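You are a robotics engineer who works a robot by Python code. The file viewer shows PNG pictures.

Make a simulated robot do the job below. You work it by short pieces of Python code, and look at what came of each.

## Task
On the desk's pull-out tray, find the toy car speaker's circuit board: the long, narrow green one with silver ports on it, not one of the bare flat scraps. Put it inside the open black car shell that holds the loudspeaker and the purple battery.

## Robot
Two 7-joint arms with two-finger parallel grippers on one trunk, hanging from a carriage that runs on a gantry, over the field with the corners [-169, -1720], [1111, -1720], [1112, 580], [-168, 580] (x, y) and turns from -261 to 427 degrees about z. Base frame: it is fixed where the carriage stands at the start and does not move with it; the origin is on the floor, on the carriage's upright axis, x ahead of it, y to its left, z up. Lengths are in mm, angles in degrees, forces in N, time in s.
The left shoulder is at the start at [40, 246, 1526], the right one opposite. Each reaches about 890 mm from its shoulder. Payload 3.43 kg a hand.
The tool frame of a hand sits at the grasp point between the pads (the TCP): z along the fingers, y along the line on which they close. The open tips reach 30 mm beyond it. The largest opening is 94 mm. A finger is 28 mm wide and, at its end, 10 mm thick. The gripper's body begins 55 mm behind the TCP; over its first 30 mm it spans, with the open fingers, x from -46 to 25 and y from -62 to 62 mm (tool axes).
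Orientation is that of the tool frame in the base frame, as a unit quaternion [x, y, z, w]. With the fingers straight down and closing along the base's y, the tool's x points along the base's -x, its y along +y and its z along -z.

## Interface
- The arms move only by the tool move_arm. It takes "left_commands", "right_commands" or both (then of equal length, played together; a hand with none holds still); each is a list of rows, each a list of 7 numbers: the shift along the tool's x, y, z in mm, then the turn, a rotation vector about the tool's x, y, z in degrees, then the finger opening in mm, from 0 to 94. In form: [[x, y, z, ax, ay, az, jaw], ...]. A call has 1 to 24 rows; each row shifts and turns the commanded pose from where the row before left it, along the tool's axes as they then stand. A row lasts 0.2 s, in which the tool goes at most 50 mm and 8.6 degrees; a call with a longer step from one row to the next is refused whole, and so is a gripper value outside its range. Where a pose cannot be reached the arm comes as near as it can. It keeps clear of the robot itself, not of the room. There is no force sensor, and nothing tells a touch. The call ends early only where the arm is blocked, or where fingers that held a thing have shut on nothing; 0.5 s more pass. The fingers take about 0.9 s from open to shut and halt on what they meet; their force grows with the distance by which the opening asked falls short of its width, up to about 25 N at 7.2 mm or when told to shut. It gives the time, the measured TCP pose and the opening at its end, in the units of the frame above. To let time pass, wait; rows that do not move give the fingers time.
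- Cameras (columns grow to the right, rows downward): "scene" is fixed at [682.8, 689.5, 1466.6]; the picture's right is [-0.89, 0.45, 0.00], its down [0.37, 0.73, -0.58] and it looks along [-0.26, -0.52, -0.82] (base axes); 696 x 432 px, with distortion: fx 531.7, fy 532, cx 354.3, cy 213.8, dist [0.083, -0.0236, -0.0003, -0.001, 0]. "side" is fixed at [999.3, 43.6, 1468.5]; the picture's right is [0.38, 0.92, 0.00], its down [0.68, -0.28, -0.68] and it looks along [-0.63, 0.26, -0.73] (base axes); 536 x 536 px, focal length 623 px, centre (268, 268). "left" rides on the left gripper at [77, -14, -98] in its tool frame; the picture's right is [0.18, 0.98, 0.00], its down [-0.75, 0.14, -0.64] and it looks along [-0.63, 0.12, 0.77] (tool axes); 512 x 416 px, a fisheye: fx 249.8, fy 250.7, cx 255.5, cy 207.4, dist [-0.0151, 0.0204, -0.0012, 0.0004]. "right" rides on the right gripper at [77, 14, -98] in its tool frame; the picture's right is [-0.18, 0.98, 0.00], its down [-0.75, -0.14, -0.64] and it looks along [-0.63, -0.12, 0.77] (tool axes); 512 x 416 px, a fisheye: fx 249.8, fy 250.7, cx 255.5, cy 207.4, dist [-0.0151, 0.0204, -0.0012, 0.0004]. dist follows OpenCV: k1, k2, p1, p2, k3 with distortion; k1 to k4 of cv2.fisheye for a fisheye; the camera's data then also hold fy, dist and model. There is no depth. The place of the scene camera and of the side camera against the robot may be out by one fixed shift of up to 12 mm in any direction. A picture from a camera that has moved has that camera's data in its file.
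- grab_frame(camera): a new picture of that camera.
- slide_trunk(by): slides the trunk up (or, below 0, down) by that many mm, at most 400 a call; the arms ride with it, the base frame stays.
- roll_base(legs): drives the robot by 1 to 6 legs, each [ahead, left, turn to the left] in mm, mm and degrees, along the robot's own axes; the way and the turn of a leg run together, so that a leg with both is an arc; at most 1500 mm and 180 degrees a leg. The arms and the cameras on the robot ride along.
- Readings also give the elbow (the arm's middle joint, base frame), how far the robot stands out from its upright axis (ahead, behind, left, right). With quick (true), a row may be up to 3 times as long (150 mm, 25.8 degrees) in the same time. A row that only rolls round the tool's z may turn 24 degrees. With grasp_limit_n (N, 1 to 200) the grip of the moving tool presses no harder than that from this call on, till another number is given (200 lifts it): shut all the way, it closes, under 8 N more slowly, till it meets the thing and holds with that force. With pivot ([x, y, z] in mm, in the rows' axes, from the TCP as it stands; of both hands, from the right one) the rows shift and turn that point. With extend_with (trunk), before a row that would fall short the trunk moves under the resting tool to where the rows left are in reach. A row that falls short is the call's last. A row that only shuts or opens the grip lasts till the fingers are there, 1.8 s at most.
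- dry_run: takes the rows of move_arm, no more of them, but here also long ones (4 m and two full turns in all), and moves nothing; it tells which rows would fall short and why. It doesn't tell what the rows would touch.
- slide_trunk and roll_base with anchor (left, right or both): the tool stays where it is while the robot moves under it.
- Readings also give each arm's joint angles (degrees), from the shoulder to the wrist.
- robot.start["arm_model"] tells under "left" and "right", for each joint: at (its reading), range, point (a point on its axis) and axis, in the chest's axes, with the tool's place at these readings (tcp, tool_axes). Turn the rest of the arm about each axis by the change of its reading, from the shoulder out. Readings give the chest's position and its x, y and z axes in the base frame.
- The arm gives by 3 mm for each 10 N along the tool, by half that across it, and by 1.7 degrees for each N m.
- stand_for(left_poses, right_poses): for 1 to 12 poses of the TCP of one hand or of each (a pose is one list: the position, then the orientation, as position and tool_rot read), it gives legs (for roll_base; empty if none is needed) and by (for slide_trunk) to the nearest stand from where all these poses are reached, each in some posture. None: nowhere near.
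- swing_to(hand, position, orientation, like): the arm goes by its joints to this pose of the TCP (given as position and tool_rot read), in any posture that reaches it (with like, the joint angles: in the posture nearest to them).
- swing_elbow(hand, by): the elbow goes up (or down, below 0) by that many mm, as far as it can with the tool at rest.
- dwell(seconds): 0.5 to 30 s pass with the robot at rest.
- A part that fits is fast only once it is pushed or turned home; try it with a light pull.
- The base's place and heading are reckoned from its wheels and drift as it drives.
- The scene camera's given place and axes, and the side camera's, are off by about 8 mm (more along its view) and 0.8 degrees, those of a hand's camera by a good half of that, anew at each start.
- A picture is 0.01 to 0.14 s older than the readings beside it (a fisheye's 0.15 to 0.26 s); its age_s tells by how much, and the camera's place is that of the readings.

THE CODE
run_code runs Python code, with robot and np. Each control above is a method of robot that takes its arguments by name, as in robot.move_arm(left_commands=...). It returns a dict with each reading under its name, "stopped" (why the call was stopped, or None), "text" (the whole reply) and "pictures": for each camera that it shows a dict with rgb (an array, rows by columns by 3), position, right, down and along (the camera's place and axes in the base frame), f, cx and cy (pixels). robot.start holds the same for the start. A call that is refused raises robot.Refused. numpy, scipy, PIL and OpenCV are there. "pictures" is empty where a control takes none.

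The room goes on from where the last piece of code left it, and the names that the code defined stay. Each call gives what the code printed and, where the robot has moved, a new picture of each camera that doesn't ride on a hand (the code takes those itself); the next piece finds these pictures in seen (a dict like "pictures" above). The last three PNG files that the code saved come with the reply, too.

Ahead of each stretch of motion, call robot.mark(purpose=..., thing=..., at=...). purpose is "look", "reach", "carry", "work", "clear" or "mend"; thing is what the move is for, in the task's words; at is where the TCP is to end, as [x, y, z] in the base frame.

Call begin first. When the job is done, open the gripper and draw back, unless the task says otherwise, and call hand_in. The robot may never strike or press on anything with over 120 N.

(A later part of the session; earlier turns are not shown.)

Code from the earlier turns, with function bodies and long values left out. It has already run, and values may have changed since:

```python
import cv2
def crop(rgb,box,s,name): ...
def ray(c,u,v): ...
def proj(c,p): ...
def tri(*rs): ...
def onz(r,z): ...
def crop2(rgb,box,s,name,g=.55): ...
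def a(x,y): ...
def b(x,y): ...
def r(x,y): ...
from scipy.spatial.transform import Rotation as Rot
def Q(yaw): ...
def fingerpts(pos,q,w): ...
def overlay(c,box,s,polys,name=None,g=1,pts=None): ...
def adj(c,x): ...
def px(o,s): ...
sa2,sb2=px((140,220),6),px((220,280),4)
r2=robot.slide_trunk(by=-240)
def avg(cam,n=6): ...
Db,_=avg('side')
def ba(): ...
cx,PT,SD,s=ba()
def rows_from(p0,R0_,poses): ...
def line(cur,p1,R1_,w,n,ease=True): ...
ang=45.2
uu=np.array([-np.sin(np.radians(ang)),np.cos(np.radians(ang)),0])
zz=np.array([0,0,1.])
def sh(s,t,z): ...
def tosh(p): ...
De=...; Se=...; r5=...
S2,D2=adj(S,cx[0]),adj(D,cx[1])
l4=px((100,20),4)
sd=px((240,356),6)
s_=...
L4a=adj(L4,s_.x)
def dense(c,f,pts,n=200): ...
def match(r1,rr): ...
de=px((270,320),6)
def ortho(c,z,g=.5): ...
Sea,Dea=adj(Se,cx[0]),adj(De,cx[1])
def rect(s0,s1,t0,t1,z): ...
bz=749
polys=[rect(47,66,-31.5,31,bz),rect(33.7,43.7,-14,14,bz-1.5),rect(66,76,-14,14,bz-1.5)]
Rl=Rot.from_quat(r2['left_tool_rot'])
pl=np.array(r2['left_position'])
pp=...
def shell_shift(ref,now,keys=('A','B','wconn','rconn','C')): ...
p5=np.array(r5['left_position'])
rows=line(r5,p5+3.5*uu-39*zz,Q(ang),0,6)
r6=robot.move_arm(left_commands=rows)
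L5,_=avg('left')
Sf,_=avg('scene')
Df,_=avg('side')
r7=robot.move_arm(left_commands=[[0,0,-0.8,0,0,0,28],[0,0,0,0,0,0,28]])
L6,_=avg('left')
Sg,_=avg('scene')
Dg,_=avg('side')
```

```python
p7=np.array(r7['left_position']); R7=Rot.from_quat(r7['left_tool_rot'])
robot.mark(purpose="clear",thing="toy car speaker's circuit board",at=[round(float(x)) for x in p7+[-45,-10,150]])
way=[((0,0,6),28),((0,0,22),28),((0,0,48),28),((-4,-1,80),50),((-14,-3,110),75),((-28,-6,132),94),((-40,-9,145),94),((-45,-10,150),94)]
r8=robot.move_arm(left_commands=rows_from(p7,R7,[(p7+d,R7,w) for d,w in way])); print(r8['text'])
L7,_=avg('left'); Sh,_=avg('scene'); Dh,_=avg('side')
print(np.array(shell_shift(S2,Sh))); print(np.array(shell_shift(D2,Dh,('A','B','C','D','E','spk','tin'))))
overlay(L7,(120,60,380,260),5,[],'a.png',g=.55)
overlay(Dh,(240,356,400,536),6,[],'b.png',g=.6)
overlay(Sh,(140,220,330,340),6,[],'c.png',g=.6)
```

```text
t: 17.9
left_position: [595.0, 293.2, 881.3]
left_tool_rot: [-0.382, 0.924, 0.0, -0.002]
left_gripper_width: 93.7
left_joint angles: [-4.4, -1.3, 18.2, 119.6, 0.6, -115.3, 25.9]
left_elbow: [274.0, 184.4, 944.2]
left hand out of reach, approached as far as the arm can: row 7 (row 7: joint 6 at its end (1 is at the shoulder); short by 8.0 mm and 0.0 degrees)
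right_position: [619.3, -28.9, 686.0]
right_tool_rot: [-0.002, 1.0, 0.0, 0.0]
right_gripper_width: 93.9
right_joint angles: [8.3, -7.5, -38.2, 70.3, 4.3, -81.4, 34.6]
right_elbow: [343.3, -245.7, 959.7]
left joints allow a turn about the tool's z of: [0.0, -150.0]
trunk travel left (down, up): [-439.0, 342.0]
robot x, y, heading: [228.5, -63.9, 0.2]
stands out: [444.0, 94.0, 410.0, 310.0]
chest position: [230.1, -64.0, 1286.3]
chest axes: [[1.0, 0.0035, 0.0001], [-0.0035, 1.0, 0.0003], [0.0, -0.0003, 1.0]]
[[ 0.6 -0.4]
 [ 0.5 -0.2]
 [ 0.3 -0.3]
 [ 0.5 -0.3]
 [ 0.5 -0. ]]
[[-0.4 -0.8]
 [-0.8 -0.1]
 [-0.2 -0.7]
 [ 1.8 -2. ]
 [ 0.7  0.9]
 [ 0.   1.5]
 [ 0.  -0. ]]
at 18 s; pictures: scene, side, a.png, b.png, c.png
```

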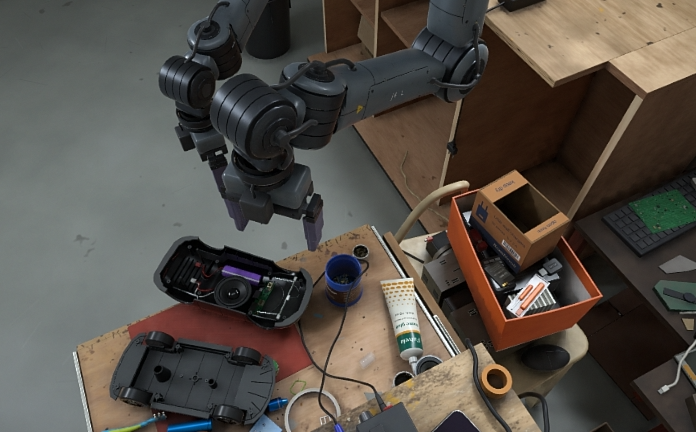

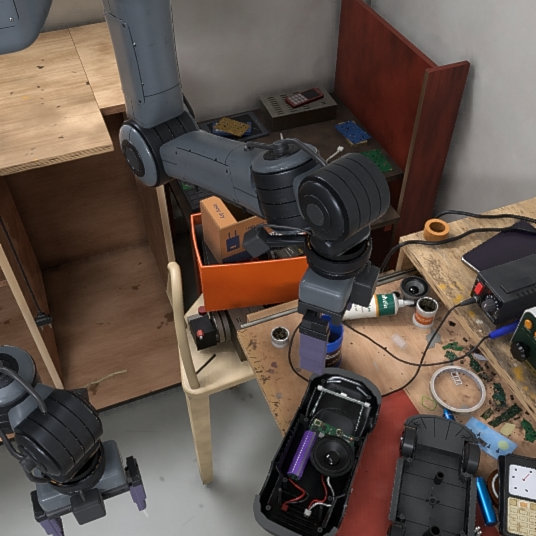

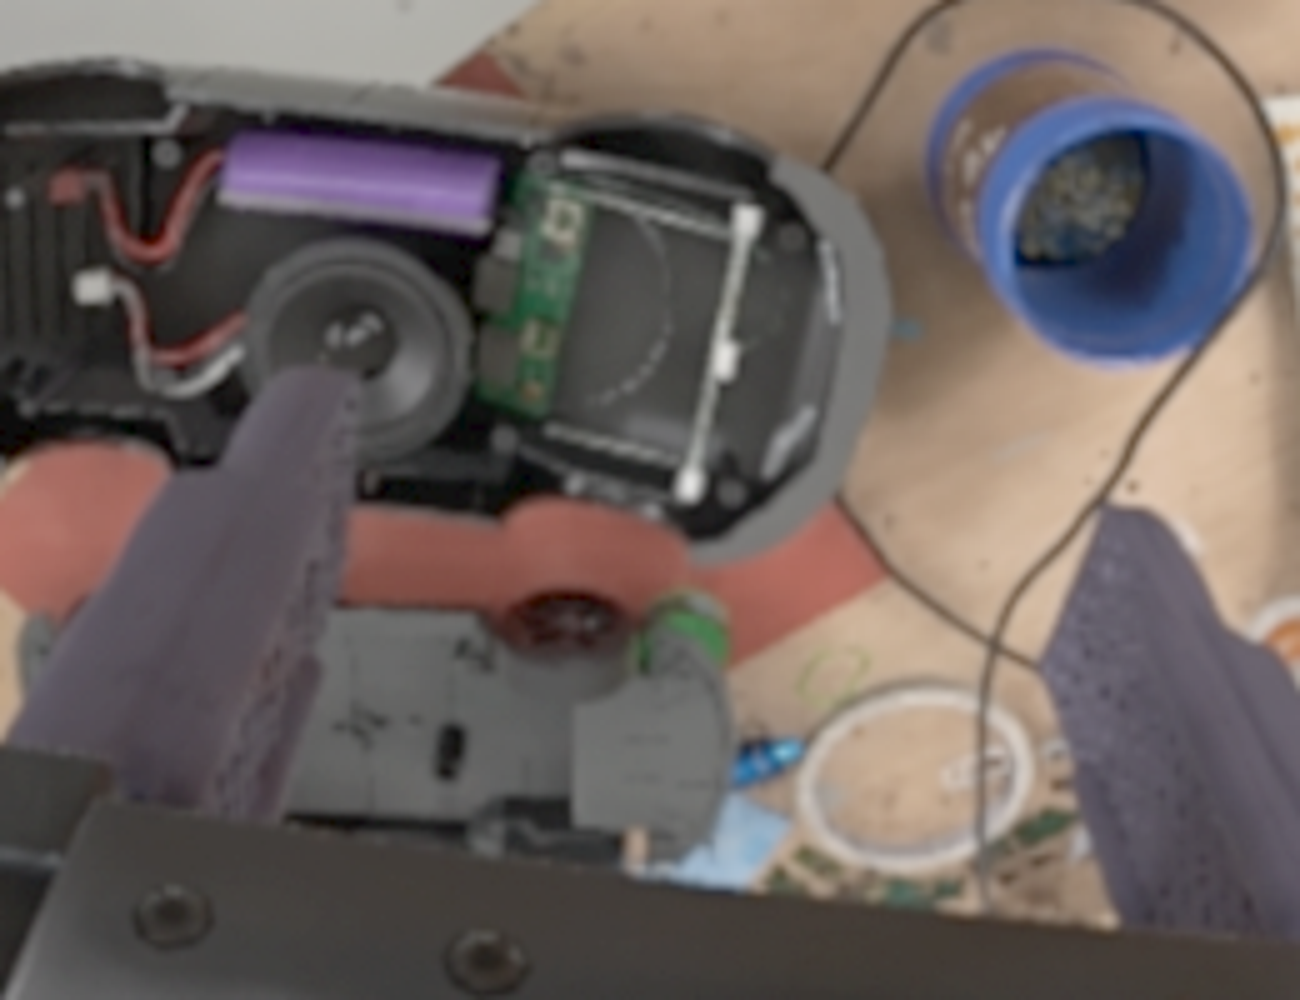

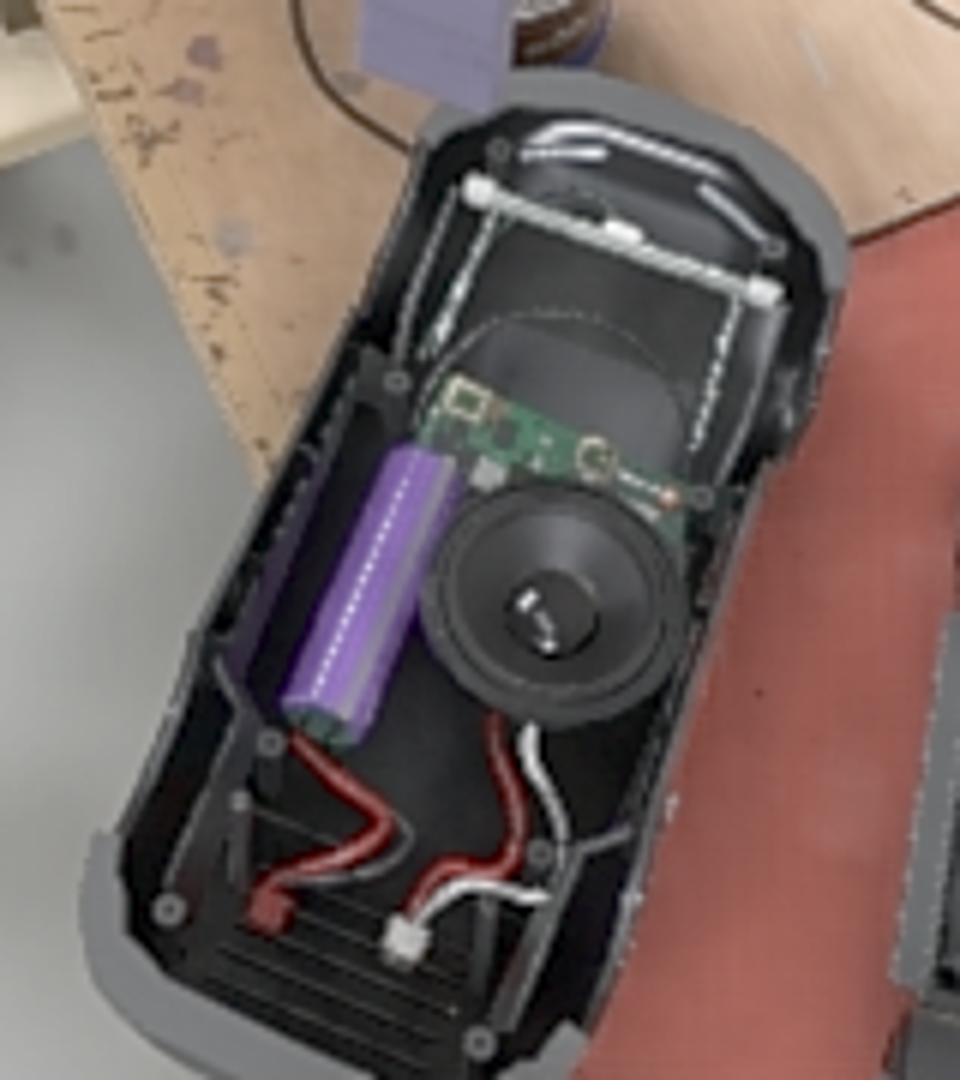

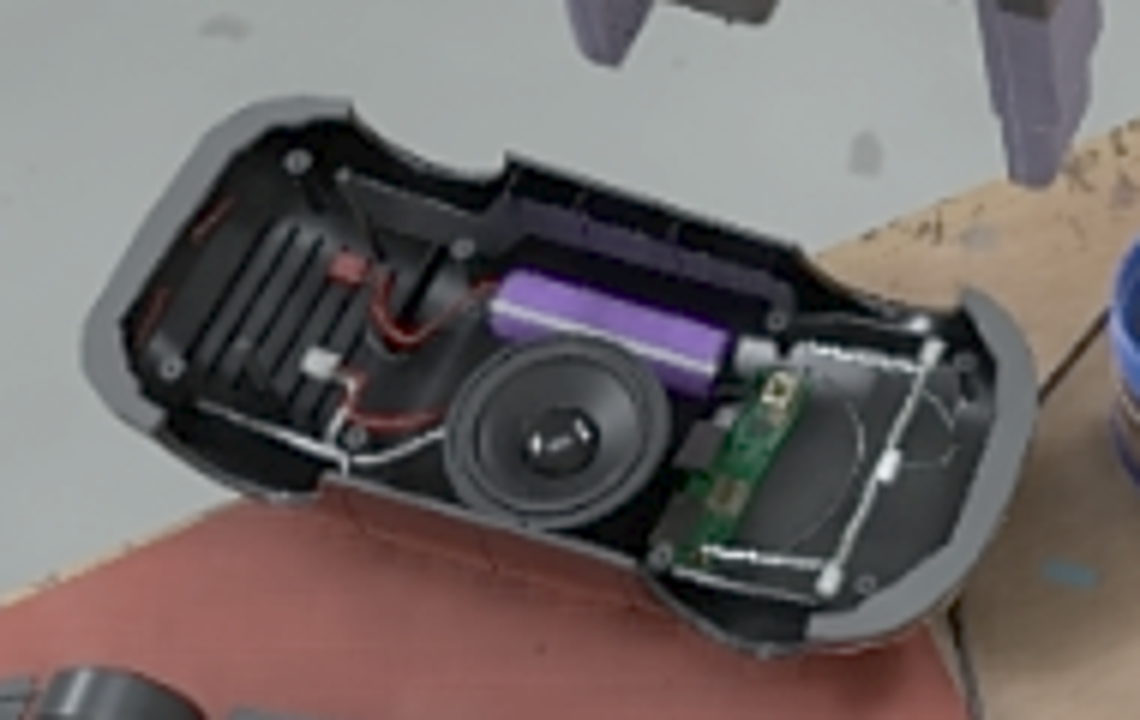

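```python
for n,p,q in [('conn1',(778,390),(466,400)),('conn2',(728,494),(596,457))]:
    t,e=tri(ray(S2,*sa2(*p)),ray(D2,*sd(*q))); print(n,tosh(t),e)
Di,_=avg('side'); print(shell_shift(adj(Dh,cx[1]),Di,('A','B','D','E','spk')))
```

```text
conn1 [ 46.8 -20.2 695.3] [0.4, 0.4]
conn2 [ 45.8  11.4 693.4] [0.2, 0.2]
[[-0.0, -0.0], [-0.0, 0.0], [0.0, 0.0], [-0.0, 0.0], [0.0, -0.0]]
at 18 s; pictures: none, as the robot has not moved
```

Request:
hand_in()

```text
Handed in.
```

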